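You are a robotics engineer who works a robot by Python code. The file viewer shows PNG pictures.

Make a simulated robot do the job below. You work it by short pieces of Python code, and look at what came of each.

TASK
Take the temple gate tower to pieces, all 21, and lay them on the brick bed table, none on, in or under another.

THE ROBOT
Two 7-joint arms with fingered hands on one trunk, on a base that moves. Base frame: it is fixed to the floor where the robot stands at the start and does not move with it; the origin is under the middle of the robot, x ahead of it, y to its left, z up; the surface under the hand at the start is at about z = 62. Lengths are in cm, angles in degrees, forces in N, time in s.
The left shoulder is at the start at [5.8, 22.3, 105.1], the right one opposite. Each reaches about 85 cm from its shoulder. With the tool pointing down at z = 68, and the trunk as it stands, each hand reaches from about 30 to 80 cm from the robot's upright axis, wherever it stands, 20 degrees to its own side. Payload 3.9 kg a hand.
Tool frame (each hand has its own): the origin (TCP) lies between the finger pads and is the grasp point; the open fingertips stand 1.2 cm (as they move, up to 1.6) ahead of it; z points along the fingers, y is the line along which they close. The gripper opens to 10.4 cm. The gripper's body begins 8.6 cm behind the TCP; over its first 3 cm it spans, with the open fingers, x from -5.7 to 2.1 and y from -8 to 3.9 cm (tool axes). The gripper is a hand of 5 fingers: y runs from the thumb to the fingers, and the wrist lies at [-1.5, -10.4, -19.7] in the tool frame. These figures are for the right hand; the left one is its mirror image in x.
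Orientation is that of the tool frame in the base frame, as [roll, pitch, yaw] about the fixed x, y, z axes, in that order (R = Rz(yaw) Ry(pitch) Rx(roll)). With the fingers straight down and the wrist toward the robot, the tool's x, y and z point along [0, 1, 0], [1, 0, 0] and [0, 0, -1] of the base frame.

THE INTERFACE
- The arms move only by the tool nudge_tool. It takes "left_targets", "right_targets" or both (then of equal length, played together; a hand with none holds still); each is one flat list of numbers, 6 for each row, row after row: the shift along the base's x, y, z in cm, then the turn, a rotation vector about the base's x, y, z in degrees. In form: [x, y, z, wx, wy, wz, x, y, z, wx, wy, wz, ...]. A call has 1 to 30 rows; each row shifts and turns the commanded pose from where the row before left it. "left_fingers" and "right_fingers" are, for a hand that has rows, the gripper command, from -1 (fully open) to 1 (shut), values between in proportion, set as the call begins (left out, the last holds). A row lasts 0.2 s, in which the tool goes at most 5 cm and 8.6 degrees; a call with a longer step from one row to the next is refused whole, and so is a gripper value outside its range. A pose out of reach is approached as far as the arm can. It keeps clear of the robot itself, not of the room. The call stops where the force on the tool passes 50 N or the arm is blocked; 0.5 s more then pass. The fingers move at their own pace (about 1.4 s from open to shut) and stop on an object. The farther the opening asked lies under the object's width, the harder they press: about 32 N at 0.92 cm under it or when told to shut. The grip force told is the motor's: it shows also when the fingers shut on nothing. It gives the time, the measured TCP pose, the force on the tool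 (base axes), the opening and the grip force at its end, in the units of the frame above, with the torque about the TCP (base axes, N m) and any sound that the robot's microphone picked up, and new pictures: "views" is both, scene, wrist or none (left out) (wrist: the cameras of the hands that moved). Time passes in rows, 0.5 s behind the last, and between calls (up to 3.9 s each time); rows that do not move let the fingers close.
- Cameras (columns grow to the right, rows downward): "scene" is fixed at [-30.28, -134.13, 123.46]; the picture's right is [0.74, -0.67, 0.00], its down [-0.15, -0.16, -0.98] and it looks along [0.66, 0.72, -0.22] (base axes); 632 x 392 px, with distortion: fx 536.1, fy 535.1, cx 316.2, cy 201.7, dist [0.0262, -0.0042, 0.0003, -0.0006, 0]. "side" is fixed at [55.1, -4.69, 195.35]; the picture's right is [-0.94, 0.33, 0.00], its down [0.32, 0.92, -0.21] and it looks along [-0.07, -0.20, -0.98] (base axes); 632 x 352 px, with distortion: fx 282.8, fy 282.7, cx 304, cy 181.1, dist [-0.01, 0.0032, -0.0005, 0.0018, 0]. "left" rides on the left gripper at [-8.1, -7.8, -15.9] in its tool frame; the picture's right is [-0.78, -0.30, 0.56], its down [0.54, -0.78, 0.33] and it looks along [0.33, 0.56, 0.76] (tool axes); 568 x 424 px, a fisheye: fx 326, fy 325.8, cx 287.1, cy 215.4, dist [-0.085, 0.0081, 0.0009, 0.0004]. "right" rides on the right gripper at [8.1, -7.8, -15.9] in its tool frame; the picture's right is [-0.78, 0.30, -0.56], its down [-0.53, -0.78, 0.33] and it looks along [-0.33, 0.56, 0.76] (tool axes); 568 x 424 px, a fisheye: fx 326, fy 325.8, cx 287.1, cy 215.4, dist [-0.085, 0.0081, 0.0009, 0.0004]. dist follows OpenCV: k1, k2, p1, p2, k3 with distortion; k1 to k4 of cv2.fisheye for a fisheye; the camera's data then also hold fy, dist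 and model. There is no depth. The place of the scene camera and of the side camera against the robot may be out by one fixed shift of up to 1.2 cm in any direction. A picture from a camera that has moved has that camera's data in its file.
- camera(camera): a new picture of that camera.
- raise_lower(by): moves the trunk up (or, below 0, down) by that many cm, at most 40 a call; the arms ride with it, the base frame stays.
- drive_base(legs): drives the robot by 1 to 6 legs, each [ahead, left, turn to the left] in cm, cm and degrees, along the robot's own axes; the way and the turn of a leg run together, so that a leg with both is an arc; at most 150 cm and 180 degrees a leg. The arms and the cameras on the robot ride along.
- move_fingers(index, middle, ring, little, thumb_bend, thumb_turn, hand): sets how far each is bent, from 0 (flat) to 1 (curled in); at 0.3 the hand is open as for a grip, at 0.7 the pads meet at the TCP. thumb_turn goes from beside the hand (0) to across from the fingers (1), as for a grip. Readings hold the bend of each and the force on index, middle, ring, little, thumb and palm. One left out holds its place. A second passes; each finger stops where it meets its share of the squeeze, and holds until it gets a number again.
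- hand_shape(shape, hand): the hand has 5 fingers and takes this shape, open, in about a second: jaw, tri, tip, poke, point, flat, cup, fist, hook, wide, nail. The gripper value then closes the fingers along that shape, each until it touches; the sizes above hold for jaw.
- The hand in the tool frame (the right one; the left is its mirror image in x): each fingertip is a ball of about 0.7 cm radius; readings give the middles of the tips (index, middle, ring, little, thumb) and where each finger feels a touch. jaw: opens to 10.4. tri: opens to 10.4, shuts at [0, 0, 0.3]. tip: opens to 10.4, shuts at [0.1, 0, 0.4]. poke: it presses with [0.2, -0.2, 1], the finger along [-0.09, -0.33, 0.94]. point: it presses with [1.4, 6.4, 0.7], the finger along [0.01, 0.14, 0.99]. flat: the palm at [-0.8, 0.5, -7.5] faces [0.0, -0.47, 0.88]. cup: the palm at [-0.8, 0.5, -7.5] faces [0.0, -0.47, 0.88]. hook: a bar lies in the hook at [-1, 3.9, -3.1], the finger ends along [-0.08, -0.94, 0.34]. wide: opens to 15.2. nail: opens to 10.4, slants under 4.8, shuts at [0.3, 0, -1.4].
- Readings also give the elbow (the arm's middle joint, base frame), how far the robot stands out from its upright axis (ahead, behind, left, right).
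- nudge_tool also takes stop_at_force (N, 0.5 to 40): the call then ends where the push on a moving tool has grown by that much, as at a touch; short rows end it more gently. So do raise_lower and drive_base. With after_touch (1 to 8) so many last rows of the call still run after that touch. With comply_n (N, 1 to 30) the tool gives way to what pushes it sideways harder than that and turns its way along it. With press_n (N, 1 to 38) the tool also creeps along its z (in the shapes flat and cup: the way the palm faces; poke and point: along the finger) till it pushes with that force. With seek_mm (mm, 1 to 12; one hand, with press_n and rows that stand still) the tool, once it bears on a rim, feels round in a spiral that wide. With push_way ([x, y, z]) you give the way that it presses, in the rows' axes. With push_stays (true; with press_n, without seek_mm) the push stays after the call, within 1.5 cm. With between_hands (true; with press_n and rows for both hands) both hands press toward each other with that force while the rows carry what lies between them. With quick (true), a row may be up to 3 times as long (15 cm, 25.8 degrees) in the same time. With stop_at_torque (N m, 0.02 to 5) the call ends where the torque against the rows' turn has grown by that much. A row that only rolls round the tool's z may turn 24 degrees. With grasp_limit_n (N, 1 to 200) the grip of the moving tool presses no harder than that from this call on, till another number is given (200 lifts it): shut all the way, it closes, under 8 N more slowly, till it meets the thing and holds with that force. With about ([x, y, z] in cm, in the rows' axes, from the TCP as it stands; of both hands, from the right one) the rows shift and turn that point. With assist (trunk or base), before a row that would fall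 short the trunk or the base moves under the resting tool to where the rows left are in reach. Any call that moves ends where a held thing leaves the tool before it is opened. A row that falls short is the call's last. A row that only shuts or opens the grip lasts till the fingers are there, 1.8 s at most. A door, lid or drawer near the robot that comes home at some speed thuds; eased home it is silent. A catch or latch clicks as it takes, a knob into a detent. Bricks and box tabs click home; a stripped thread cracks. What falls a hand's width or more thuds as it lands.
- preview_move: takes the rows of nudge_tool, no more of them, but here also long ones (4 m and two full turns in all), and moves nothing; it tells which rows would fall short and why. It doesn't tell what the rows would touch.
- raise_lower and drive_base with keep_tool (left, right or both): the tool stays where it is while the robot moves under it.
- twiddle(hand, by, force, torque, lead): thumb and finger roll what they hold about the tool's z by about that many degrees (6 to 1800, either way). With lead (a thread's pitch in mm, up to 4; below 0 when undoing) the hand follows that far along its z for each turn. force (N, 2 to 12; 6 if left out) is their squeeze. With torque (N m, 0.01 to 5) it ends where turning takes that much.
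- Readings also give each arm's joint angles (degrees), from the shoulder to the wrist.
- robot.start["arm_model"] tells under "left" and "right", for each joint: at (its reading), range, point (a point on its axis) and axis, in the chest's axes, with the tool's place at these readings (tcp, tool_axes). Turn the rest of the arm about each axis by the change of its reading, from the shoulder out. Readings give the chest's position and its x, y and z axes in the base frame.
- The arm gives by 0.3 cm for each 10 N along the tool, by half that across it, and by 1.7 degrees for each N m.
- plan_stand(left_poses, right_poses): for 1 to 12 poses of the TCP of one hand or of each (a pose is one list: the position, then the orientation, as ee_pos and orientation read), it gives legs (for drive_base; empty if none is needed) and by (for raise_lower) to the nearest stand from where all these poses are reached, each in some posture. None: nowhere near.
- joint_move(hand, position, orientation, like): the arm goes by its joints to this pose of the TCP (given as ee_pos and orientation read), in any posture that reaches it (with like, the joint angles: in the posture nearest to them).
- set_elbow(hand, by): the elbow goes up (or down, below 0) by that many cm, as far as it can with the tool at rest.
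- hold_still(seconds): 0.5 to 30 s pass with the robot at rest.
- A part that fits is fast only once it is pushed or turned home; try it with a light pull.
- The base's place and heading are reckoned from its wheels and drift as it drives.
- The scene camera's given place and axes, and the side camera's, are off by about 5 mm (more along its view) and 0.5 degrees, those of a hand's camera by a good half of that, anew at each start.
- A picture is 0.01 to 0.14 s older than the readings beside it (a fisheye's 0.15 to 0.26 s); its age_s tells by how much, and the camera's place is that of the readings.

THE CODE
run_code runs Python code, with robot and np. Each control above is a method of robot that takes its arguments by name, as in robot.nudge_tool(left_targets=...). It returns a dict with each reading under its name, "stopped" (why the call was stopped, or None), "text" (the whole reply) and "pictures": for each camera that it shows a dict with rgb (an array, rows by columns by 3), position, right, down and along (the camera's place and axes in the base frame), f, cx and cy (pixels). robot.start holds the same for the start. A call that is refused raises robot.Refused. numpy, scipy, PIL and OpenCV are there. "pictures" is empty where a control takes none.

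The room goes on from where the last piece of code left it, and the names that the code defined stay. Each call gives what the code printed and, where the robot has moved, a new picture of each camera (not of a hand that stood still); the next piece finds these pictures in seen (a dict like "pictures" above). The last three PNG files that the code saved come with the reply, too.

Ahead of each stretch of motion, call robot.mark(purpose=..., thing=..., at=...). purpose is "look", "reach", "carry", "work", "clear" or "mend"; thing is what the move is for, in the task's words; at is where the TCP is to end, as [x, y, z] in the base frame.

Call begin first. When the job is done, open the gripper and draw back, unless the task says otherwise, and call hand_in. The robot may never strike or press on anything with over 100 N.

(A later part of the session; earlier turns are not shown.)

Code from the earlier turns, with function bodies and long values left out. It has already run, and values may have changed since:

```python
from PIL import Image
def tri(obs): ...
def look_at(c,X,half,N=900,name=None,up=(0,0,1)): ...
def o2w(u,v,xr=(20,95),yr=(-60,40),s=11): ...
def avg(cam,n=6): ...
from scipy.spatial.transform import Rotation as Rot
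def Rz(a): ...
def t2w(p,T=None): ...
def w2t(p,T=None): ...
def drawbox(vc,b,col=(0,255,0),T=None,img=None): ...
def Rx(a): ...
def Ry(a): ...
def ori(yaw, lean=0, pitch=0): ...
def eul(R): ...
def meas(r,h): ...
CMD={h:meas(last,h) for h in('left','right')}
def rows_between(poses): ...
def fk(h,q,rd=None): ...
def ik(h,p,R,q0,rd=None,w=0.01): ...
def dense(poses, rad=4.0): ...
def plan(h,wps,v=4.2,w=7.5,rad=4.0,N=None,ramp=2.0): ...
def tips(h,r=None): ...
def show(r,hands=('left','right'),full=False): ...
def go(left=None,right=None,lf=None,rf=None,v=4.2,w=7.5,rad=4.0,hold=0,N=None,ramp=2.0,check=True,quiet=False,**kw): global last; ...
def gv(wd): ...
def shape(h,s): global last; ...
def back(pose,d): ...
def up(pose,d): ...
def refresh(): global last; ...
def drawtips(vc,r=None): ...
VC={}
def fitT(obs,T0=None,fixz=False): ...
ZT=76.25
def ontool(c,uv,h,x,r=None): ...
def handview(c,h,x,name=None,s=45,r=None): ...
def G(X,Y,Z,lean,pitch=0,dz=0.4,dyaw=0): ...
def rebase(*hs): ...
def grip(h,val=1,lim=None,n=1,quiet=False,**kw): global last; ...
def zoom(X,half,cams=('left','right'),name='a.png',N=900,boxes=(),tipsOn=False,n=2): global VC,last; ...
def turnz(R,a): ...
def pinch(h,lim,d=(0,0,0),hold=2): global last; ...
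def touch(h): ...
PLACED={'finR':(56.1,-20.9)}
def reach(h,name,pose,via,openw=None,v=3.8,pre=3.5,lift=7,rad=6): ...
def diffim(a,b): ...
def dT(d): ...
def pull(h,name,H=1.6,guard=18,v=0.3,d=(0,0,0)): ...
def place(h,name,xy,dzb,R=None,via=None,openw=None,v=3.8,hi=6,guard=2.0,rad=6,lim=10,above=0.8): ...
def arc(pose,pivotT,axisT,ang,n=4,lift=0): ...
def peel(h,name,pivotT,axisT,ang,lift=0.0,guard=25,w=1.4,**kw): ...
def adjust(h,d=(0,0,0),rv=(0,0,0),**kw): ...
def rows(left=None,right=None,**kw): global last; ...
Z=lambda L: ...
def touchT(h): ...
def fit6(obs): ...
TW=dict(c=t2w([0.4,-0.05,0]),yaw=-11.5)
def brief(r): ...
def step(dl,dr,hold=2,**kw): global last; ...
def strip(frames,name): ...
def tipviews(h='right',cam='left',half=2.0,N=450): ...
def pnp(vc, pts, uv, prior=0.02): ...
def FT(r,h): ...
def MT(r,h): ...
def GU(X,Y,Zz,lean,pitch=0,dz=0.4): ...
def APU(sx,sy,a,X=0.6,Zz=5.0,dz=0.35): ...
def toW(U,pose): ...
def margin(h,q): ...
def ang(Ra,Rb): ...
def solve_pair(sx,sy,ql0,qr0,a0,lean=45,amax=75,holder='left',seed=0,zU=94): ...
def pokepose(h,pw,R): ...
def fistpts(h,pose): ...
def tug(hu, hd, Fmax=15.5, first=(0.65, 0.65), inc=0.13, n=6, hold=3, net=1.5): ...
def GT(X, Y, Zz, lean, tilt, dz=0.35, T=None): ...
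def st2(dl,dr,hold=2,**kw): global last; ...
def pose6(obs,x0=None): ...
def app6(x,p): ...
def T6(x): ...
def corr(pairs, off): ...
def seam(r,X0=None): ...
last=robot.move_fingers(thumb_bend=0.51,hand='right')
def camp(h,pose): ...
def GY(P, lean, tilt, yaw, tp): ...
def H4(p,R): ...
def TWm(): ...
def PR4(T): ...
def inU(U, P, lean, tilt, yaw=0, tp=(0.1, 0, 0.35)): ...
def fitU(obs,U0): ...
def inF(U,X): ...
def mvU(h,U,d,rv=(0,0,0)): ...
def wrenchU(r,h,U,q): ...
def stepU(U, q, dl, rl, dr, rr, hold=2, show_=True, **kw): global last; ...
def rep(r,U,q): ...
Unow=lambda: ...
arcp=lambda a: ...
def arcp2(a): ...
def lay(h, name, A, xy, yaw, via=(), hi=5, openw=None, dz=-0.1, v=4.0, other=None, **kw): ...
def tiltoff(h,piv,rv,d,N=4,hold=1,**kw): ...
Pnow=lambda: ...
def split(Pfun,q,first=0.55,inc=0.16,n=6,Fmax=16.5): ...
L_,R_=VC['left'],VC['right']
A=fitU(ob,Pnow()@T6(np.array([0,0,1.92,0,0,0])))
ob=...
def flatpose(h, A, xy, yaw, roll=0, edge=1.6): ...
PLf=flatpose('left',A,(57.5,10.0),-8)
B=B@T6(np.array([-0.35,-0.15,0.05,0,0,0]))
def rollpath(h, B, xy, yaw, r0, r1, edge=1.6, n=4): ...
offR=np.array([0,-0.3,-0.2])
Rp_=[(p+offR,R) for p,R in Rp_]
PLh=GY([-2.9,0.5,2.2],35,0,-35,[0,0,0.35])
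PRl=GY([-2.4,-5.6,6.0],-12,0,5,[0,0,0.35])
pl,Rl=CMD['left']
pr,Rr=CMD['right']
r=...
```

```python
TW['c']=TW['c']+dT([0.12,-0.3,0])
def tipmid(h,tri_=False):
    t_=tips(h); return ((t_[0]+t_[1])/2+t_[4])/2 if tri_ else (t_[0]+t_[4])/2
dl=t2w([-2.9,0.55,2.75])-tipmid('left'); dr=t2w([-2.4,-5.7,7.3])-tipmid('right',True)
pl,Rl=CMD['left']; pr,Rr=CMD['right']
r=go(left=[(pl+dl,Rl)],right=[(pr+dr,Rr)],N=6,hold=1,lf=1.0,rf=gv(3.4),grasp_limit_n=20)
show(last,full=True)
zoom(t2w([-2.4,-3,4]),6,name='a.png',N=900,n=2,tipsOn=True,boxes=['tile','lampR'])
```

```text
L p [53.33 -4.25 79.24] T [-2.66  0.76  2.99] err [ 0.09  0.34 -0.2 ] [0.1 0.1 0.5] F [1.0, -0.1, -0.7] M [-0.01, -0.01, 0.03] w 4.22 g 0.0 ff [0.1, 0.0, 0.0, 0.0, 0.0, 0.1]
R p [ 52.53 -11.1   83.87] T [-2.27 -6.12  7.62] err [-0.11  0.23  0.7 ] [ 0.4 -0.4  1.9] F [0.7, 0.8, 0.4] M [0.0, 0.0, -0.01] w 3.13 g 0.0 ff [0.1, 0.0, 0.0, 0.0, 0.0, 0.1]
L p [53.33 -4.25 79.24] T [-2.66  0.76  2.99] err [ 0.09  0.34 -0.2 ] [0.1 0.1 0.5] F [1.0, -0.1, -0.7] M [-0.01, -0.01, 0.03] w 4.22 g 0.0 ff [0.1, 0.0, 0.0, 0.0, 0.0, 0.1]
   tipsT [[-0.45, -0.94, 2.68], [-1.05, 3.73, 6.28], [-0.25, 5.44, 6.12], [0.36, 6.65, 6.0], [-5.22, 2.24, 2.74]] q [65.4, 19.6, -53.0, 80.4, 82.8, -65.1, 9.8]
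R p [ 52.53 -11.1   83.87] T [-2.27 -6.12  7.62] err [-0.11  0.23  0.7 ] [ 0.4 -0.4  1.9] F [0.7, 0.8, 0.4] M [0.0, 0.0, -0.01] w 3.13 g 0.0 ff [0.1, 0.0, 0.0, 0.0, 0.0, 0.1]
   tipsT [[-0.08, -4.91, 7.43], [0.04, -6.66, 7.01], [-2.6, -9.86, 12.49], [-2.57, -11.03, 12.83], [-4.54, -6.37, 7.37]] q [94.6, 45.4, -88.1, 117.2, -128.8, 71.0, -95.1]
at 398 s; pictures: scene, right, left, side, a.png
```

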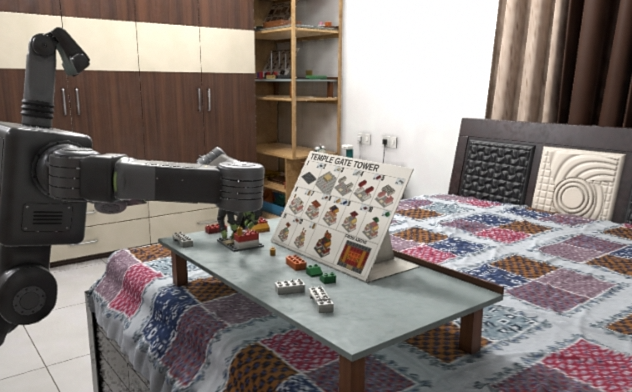

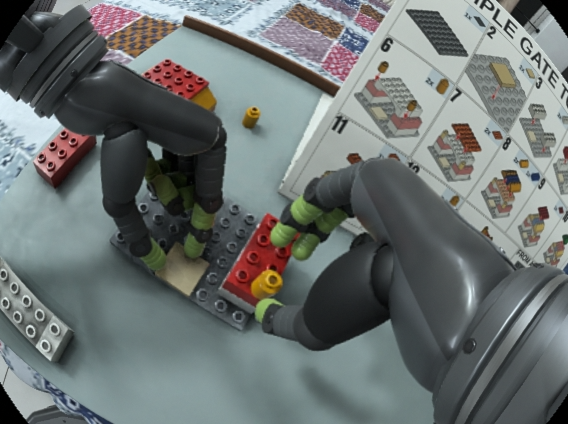

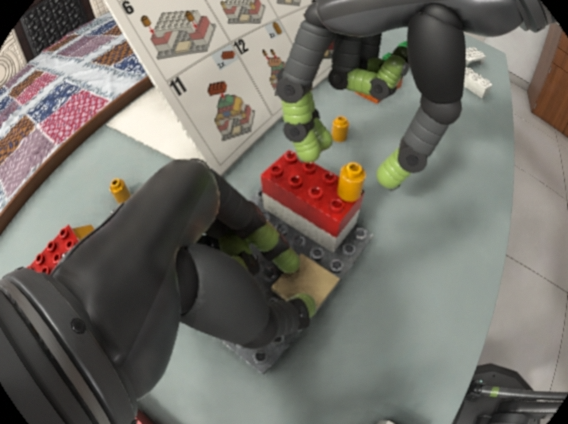

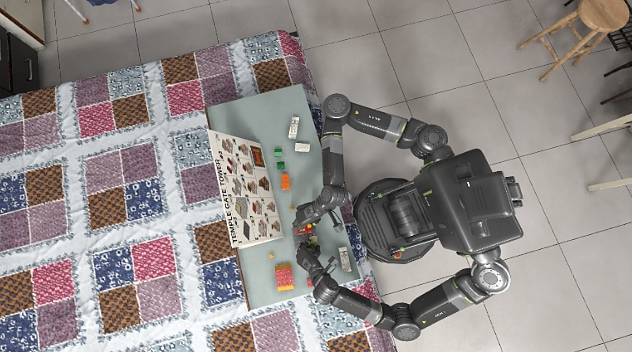

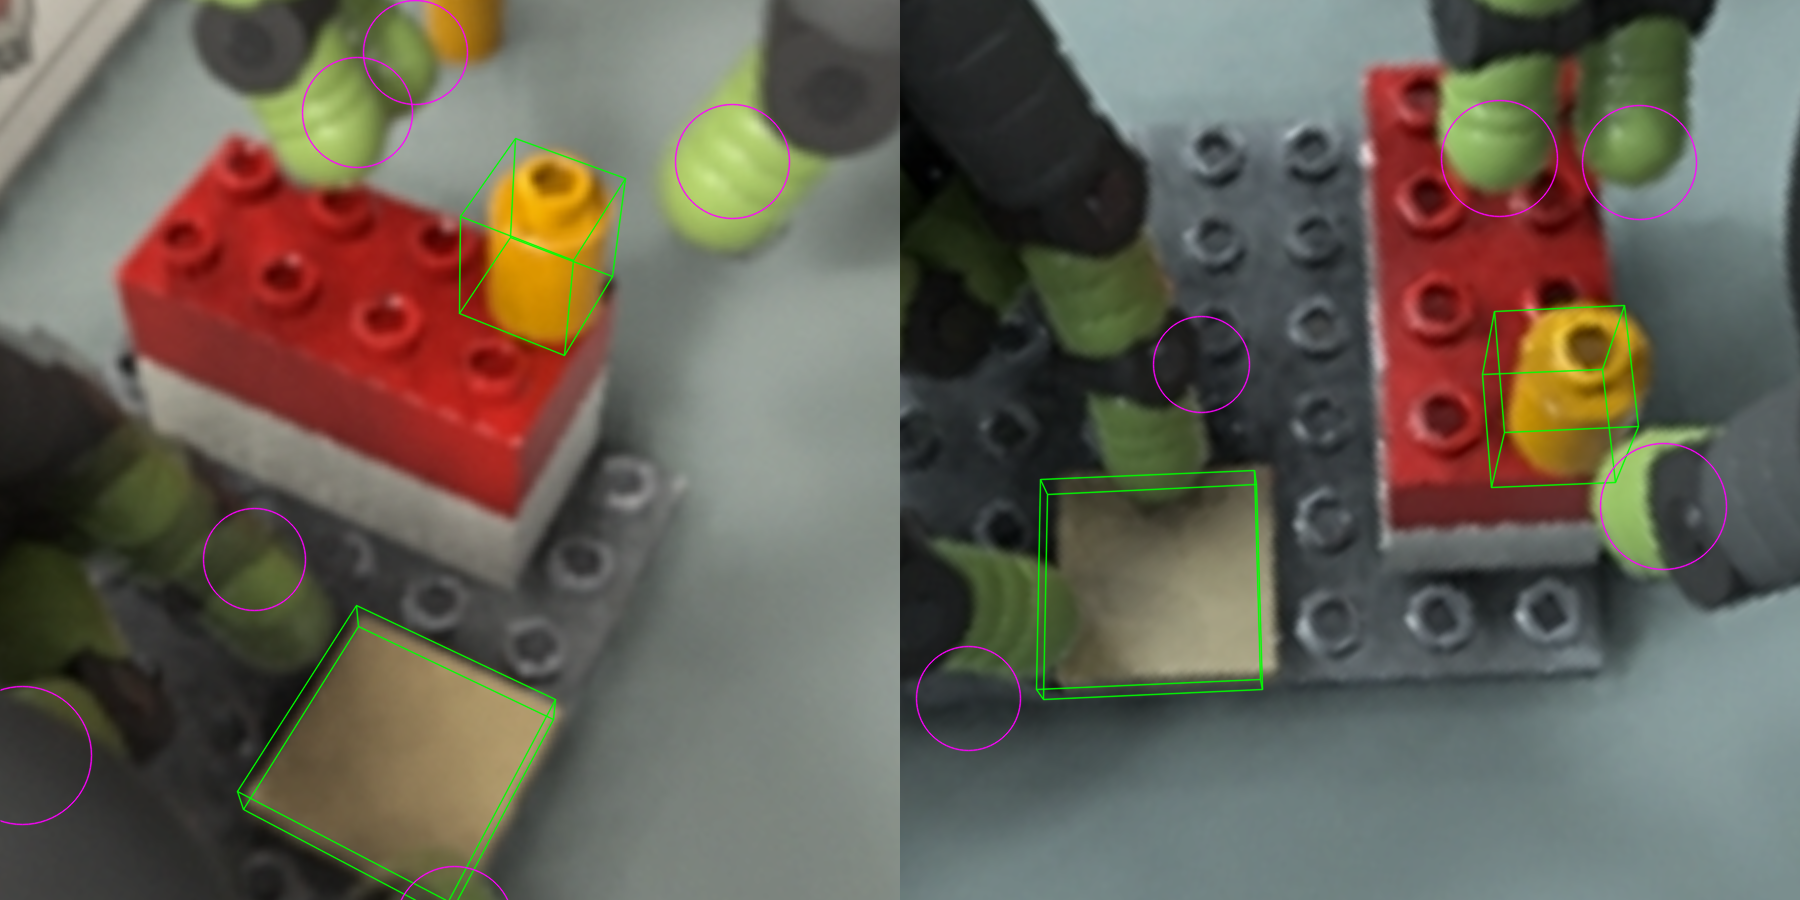

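```python
grip('left',1.0,lim=20,quiet=True); print(last['left_grip_width'],w2t(tips('left'))[[0,4]])
dl=t2w([-2.95,0.5,2.0])-tipmid('left')
r=st2(Rz(-TW['yaw'])@dl,(-0.03,0.37,-1.25),hold=2)
print(w2t(tips('right'))[[0,1,4]],touchT('left'))
zoom(t2w([-2.4,-3,4]),6,name='a.png',N=900,n=2,tipsOn=True)
```

```text
0.0 [[-2.75  0.38  2.75]
 [-3.63  1.17  2.69]]
t 400.2   | L F [-0.9  1.3  6.4] M [4. 3. 2.] ff [0.0, 0.0, 0.0, 0.1, 0.1] | R F [ 0.2  0.3 -0.2] M [ 1. -2.  0.] ff 0.0 0.1
      Li [-2.67  0.14  2.62] Lm [-0.57  3.97  6.89] Lt [-3.02  0.79  2.35] Ri [ 0.11 -4.19  6.06] Rt [-4.68 -5.82  6.06]
[[ 0.11 -4.19  6.06]
 [ 0.24 -6.01  5.81]
 [-4.68 -5.82  6.06]] [None, None, None, None, None]
at 400 s; pictures: scene, right, left, side, a.png
```

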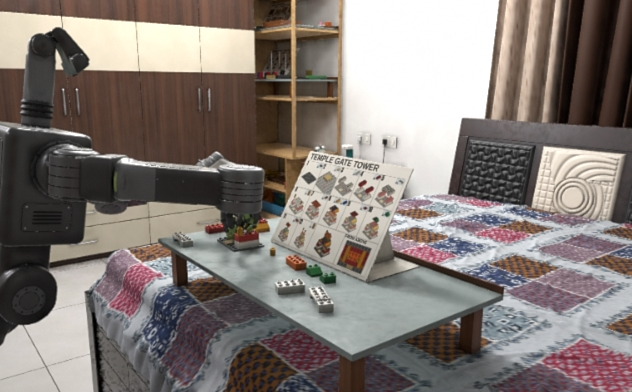

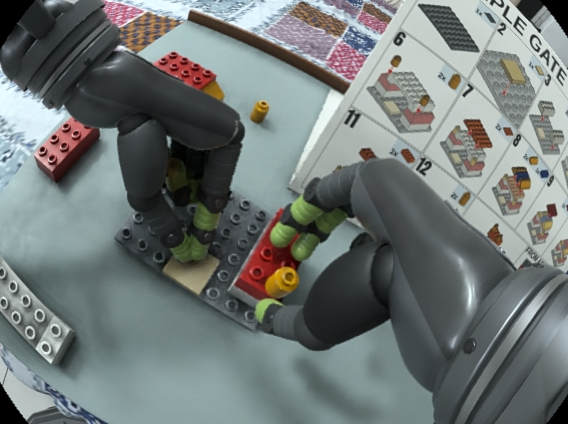

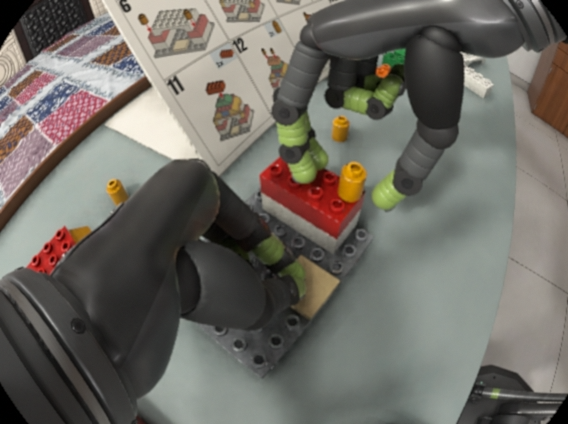

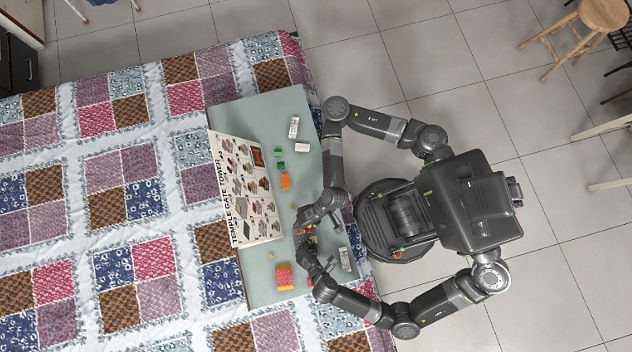

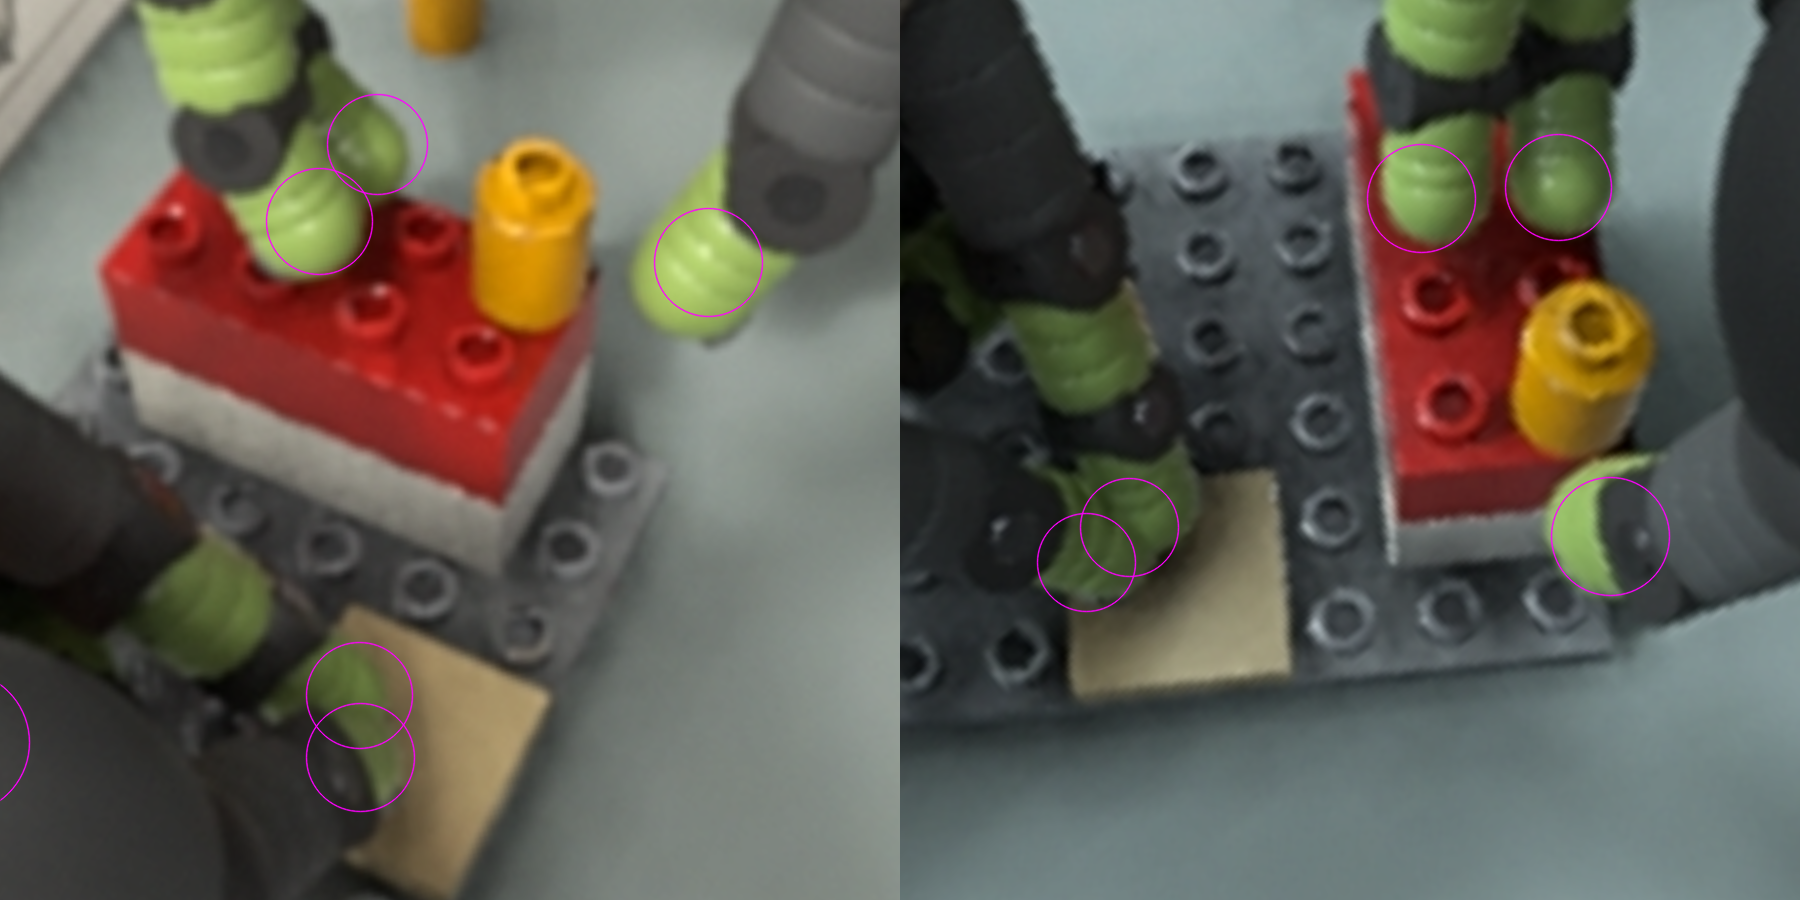

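```python
r=adjust('right',(-0.05,-0.3,0),N=1,hold=1,quiet=True); print(w2t(tips('right'))[[0,1,4]])
pinch('right',7,hold=7)
zoom(t2w([-2.4,-5.6,6]),3.5,name='a.png',N=800,n=2)
```

```text
[[-0.01 -4.59  5.96]
 [ 0.12 -6.4   5.71]
 [-4.8  -6.22  5.96]]
R p [ 52.48 -10.84  82.47] T [-2.37 -5.88  6.22] err [-0.09  0.41  0.55] [ 0.4 -0.4  1.9] F [0.7, -0.1, 0.2] M [0.02, -0.01, 0.01] w 0.62 g 4.5 ff [2.8, 2.3, 0.0, 0.0, 5.0, 0.0]
   tipsT [[-1.77, -4.81, 6.03], [-1.43, -6.57, 5.62], [-2.57, -9.74, 11.84], [-2.51, -10.91, 12.14], [-3.97, -6.0, 5.86]] q [93.2, 45.2, -88.8, 117.1, -130.8, 70.3, -94.3]
   touchT [[-2.16, -5.21, 5.98], [-2.0, -6.29, 5.55], None, None, [-3.46, -5.99, 5.95]] t 403.4
at 403 s; pictures: scene, right, side, a.png
```

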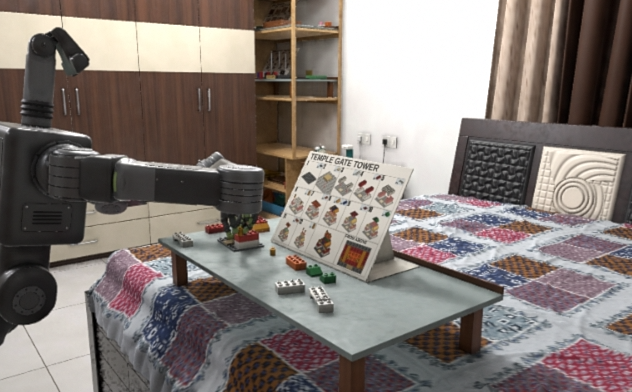

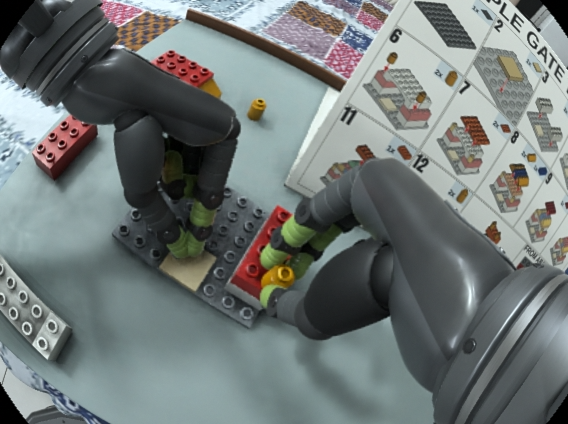

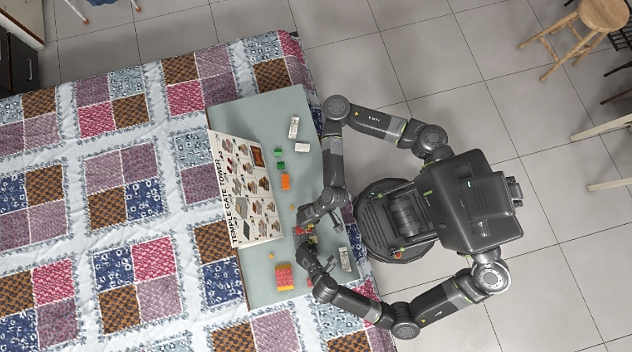

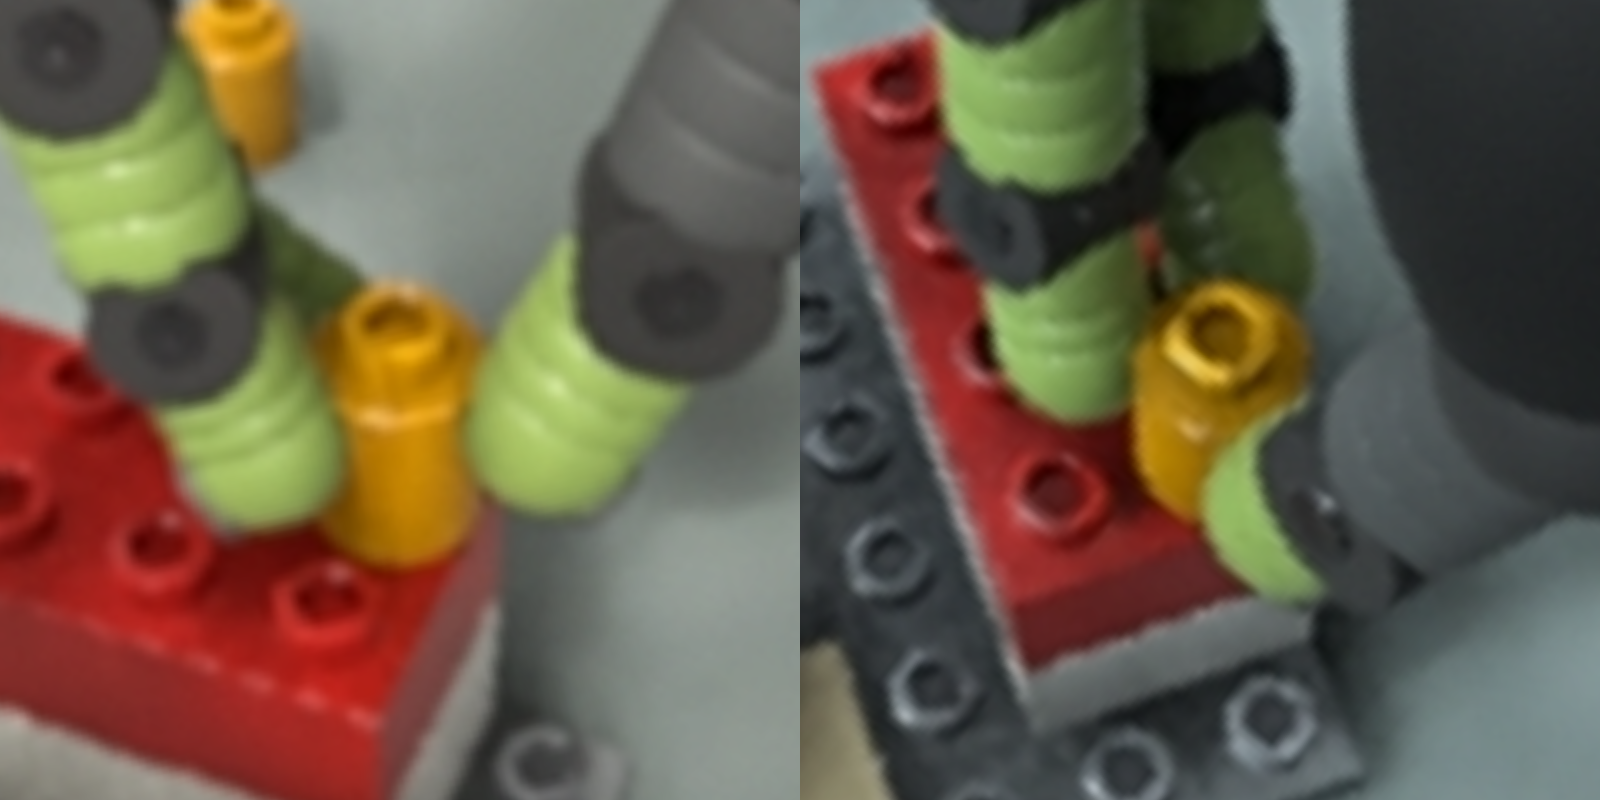

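```python
robot.mark(purpose='work',thing='right lamp',at=[float(x) for x in CMD['right'][0]+[0,0,1.5]])
r=tiltoff('right',[-1.9,-5.8,4.48],[0,12,0],[0.12,0,0.42])
print(w2t(tips('right'))[[0,1,4]],touchT('right'),r['left_wrist_force'])
zoom(t2w([-2.4,-5.6,6]),3.5,name='a.png',N=800,n=2)
```

```text
heard pop
R p [ 53.03 -10.86  83.02] T [-1.82 -5.8   6.77] err [-0.03  0.47  0.62] [ 1.1 -0.6  1.7] F [-0.4, 0.3, -4.0] M [0.0, -0.01, -0.05] w 0.61 g 7.3 ff [4.2, 3.5, 0.0, 0.0, 6.0, 0.1]
[[-1.32 -4.73  6.37]
 [-1.01 -6.44  6.02]
 [-3.27 -5.9   6.74]] [array([-1.55, -5.01,  6.48]), array([-1.52, -6.22,  6.2 ]), None, None, array([-2.74, -5.79,  6.62])] [-0.6, 0.1, 6.3]
at 405 s; pictures: scene, right, side, a.png
```

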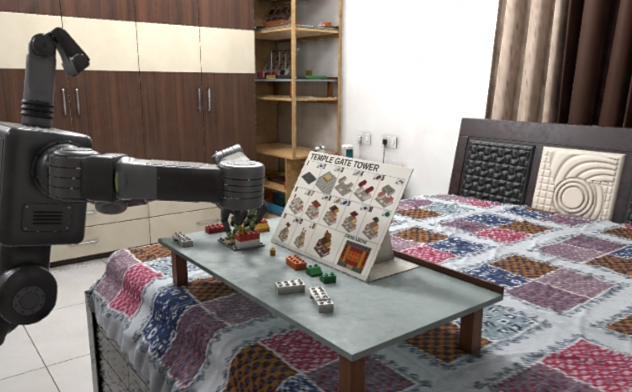

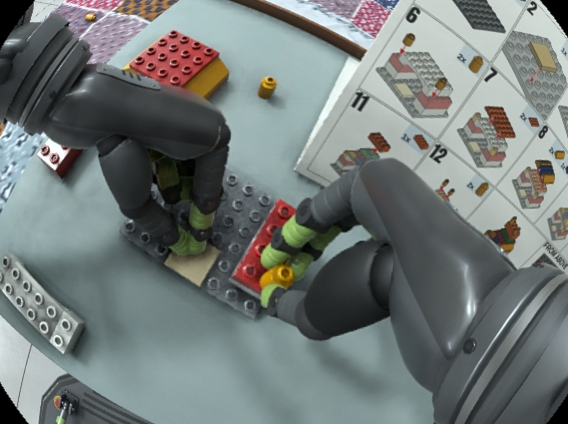

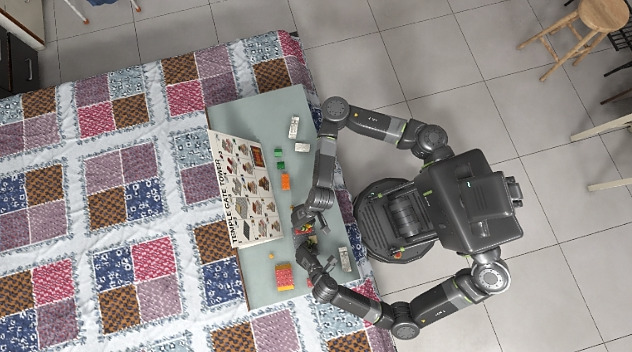

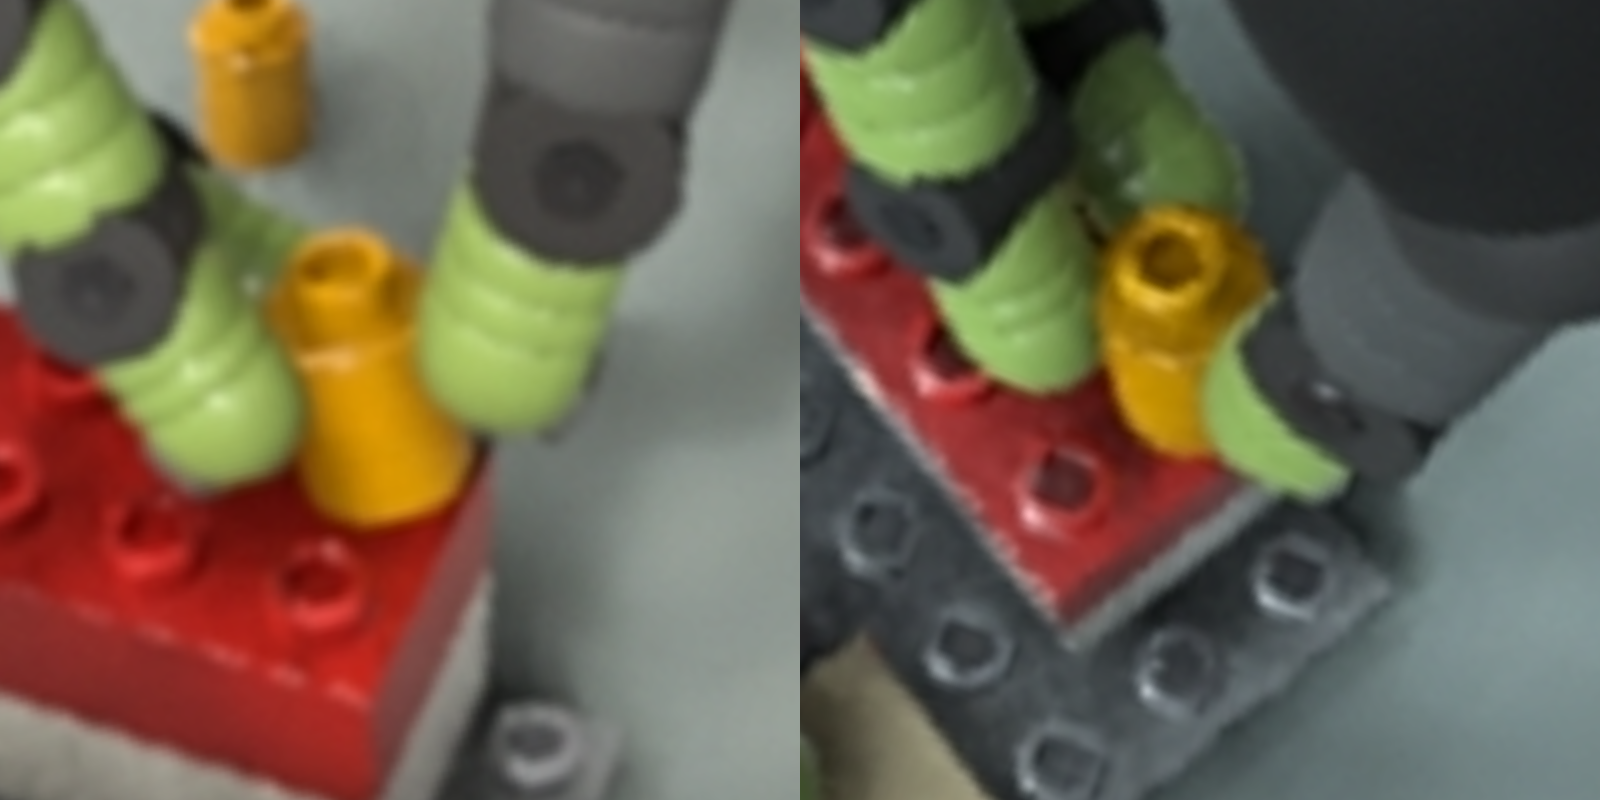

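```python
p,R=CMD['right']
r=step((0,0,-0.45),(0.1,0,0.05,0,5,0),hold=2); print(FT(r,'left'),FT(r,'right'))
zoom(t2w([-2.4,-5.6,6]),3.5,name='a.png',N=800,n=2)
```

```text
t 405.4  FL [-0.31, 1.57, 11.94] FR [-0.06, 0.14, -0.34] MR [0.03, 0.02, 0.02] ffR 4.2 6.6 Ri [-1.31 -4.95  6.6 ] Rt [-3.22 -6.12  7.13] zR 7.04 Lt [-2.87  0.64  2.48] Li [-2.42 -0.09  2.49] 
[-0.58  1.49 11.94] [-0.08  0.13 -0.34]
at 405 s; pictures: scene, right, side, a.png
```

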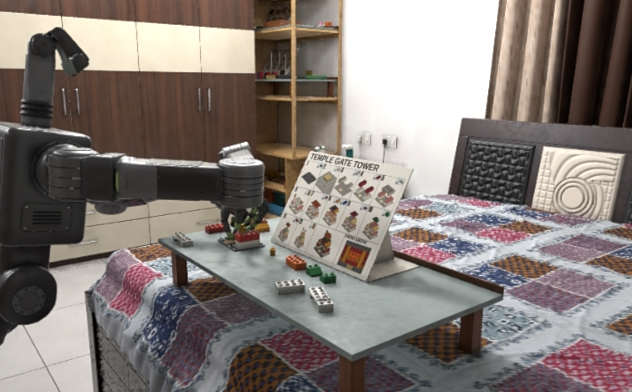

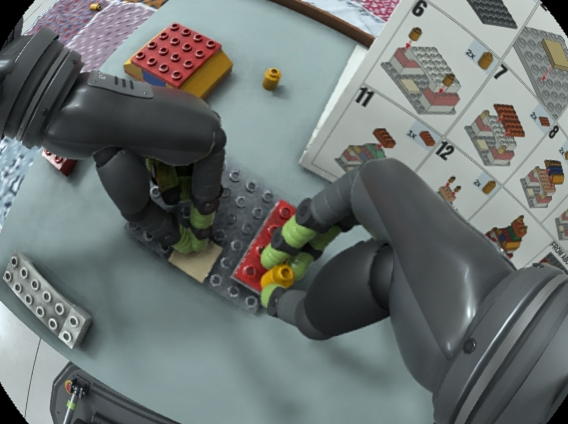

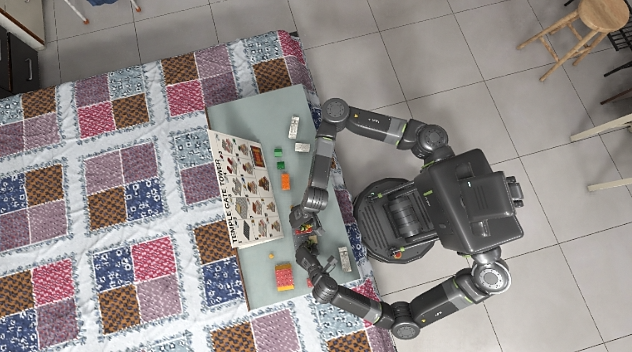

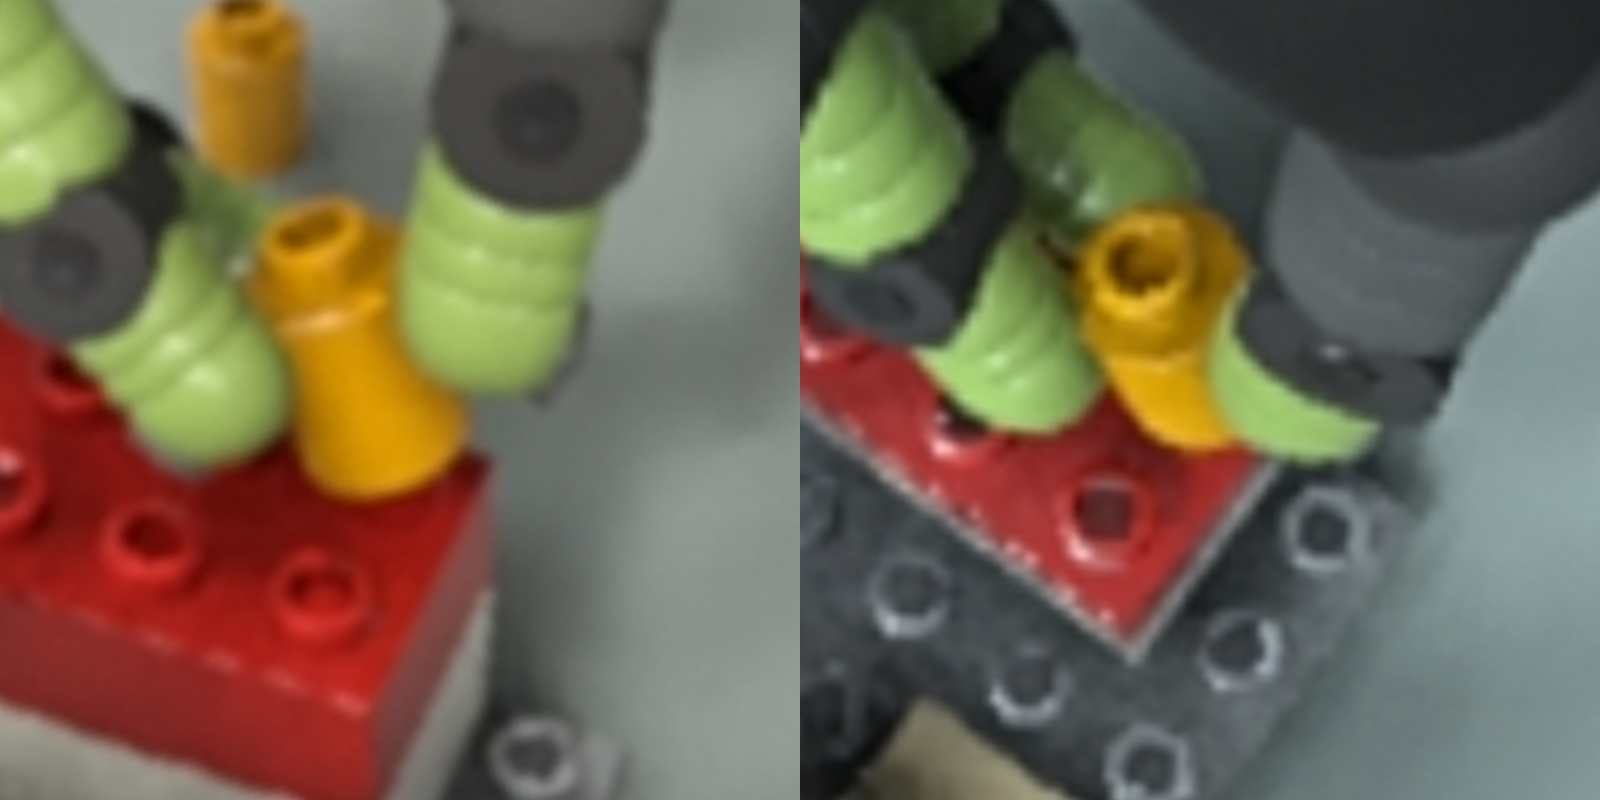

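```python
s=avg('side',3); c=avg('scene',3)
Image.fromarray(np.hstack([look_at(s,[56,-18,76.3],42,900,up=(1,0,0))['rgb'],look_at(c,[56,-15,80],35,900)['rgb']])).save('o.png')
zoom(tipmid('right',True),5)
```

```text
at 405 s; pictures: o.png, a.png
```

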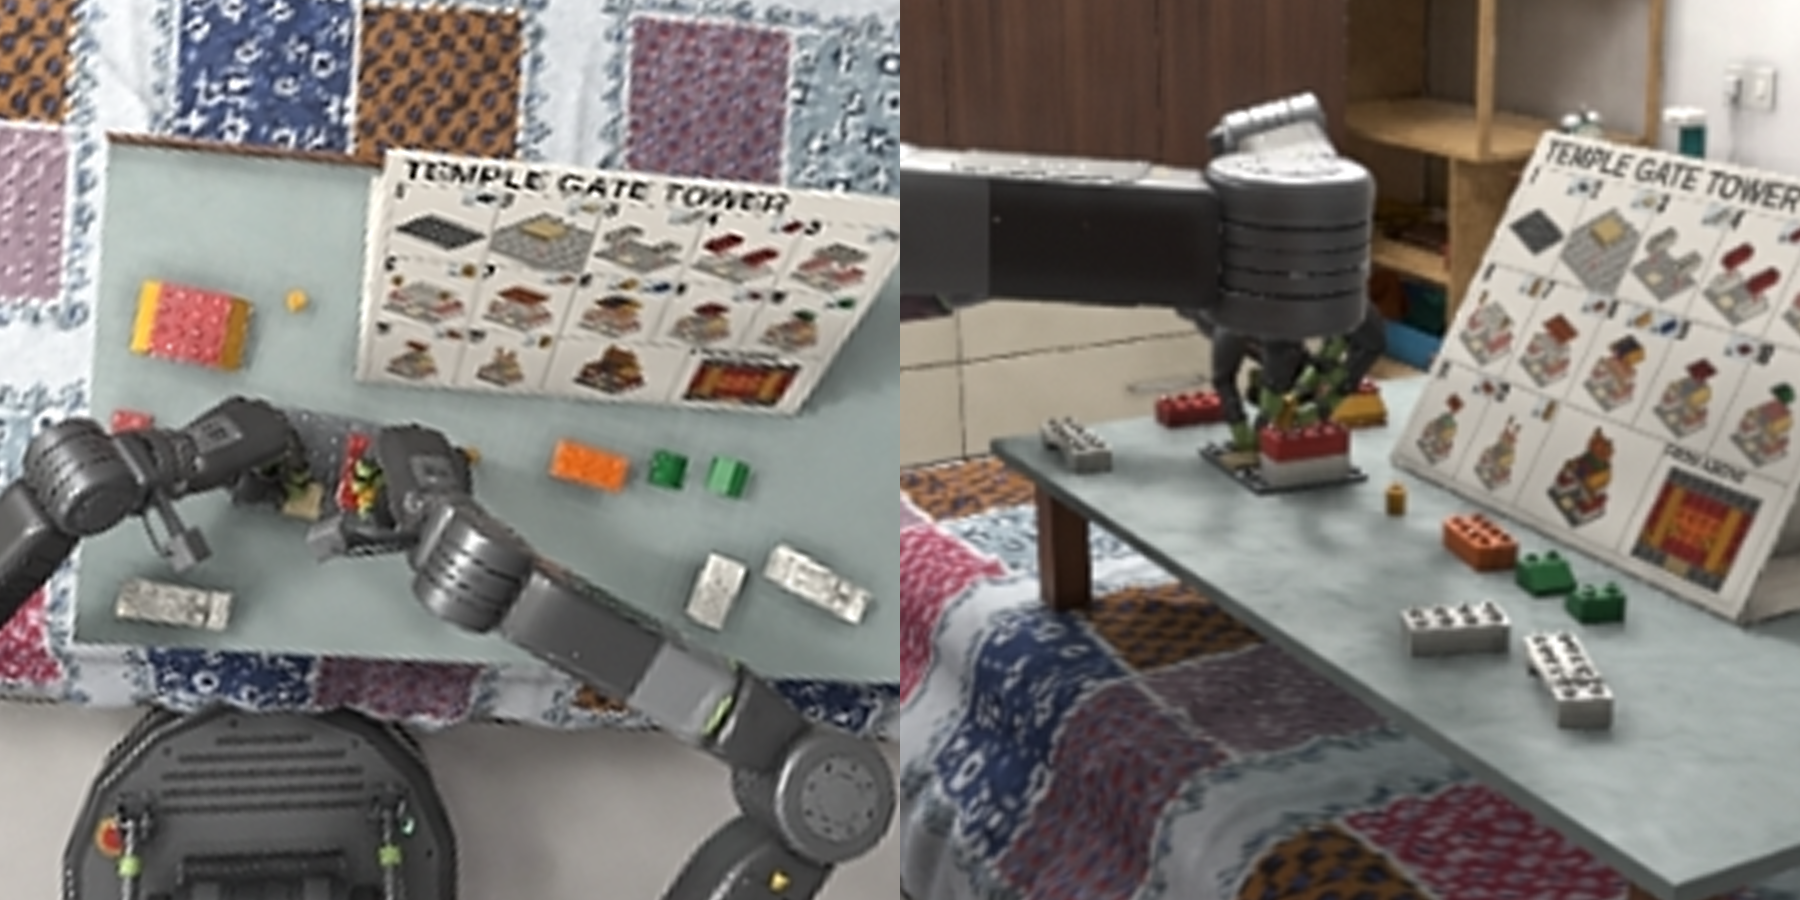

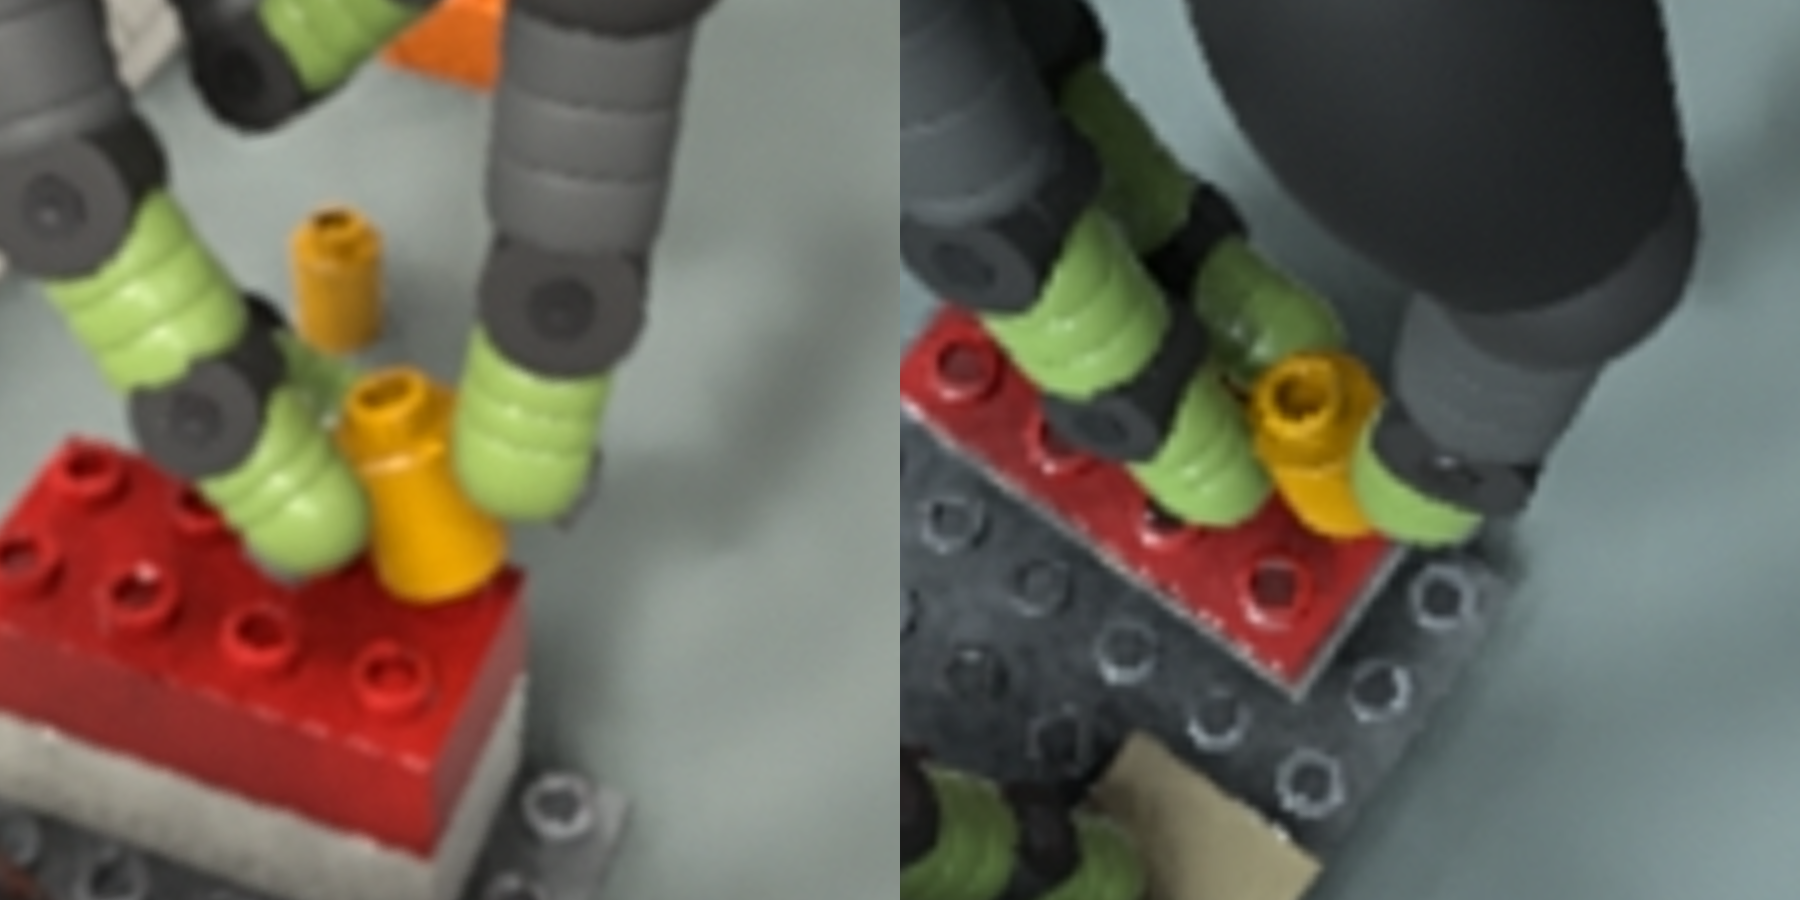

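```python
p,R=CMD['right']
Rup=Rot.from_rotvec(dT([0,-17,0]),degrees=True).as_matrix()@R
print(np.degrees(Rot.from_matrix(Rup@ori(TW['yaw']+5,-12,0).T).as_rotvec()))
Rpl=Rz(-8)@Rup
tg=np.array([55.6,-25.4,ZT+1.75])
robot.mark(purpose='carry',thing='right lamp',at=tg.tolist())
r=go(right=[(p+[0,0,2.0],R),(np.array([54.8,-19,85.3]),Rpl),(tg+[0,0,5],Rpl),(tg+[0,0,1.0],Rpl)],rad=3,v=3.2,ramp=2.5)
zoom(tipmid('right',True)+[0,0,-0.7],4,cams=('right','scene'),n=4)
```

```text
[ 0.  0. -0.]
R p [ 55.53 -25.06  79.72] T [  3.08 -19.36   3.47] err [-0.07  0.34  0.72] [ 0.4 -0.6  1.8] F [-0.5, 0.7, 0.3] M [0.0, 0.0, 0.0] w 0.61 g 6.5 ff [4.2, 2.9, 0.0, 0.0, 6.6, 0.1]
at 408 s; pictures: scene, right, side, a.png
```

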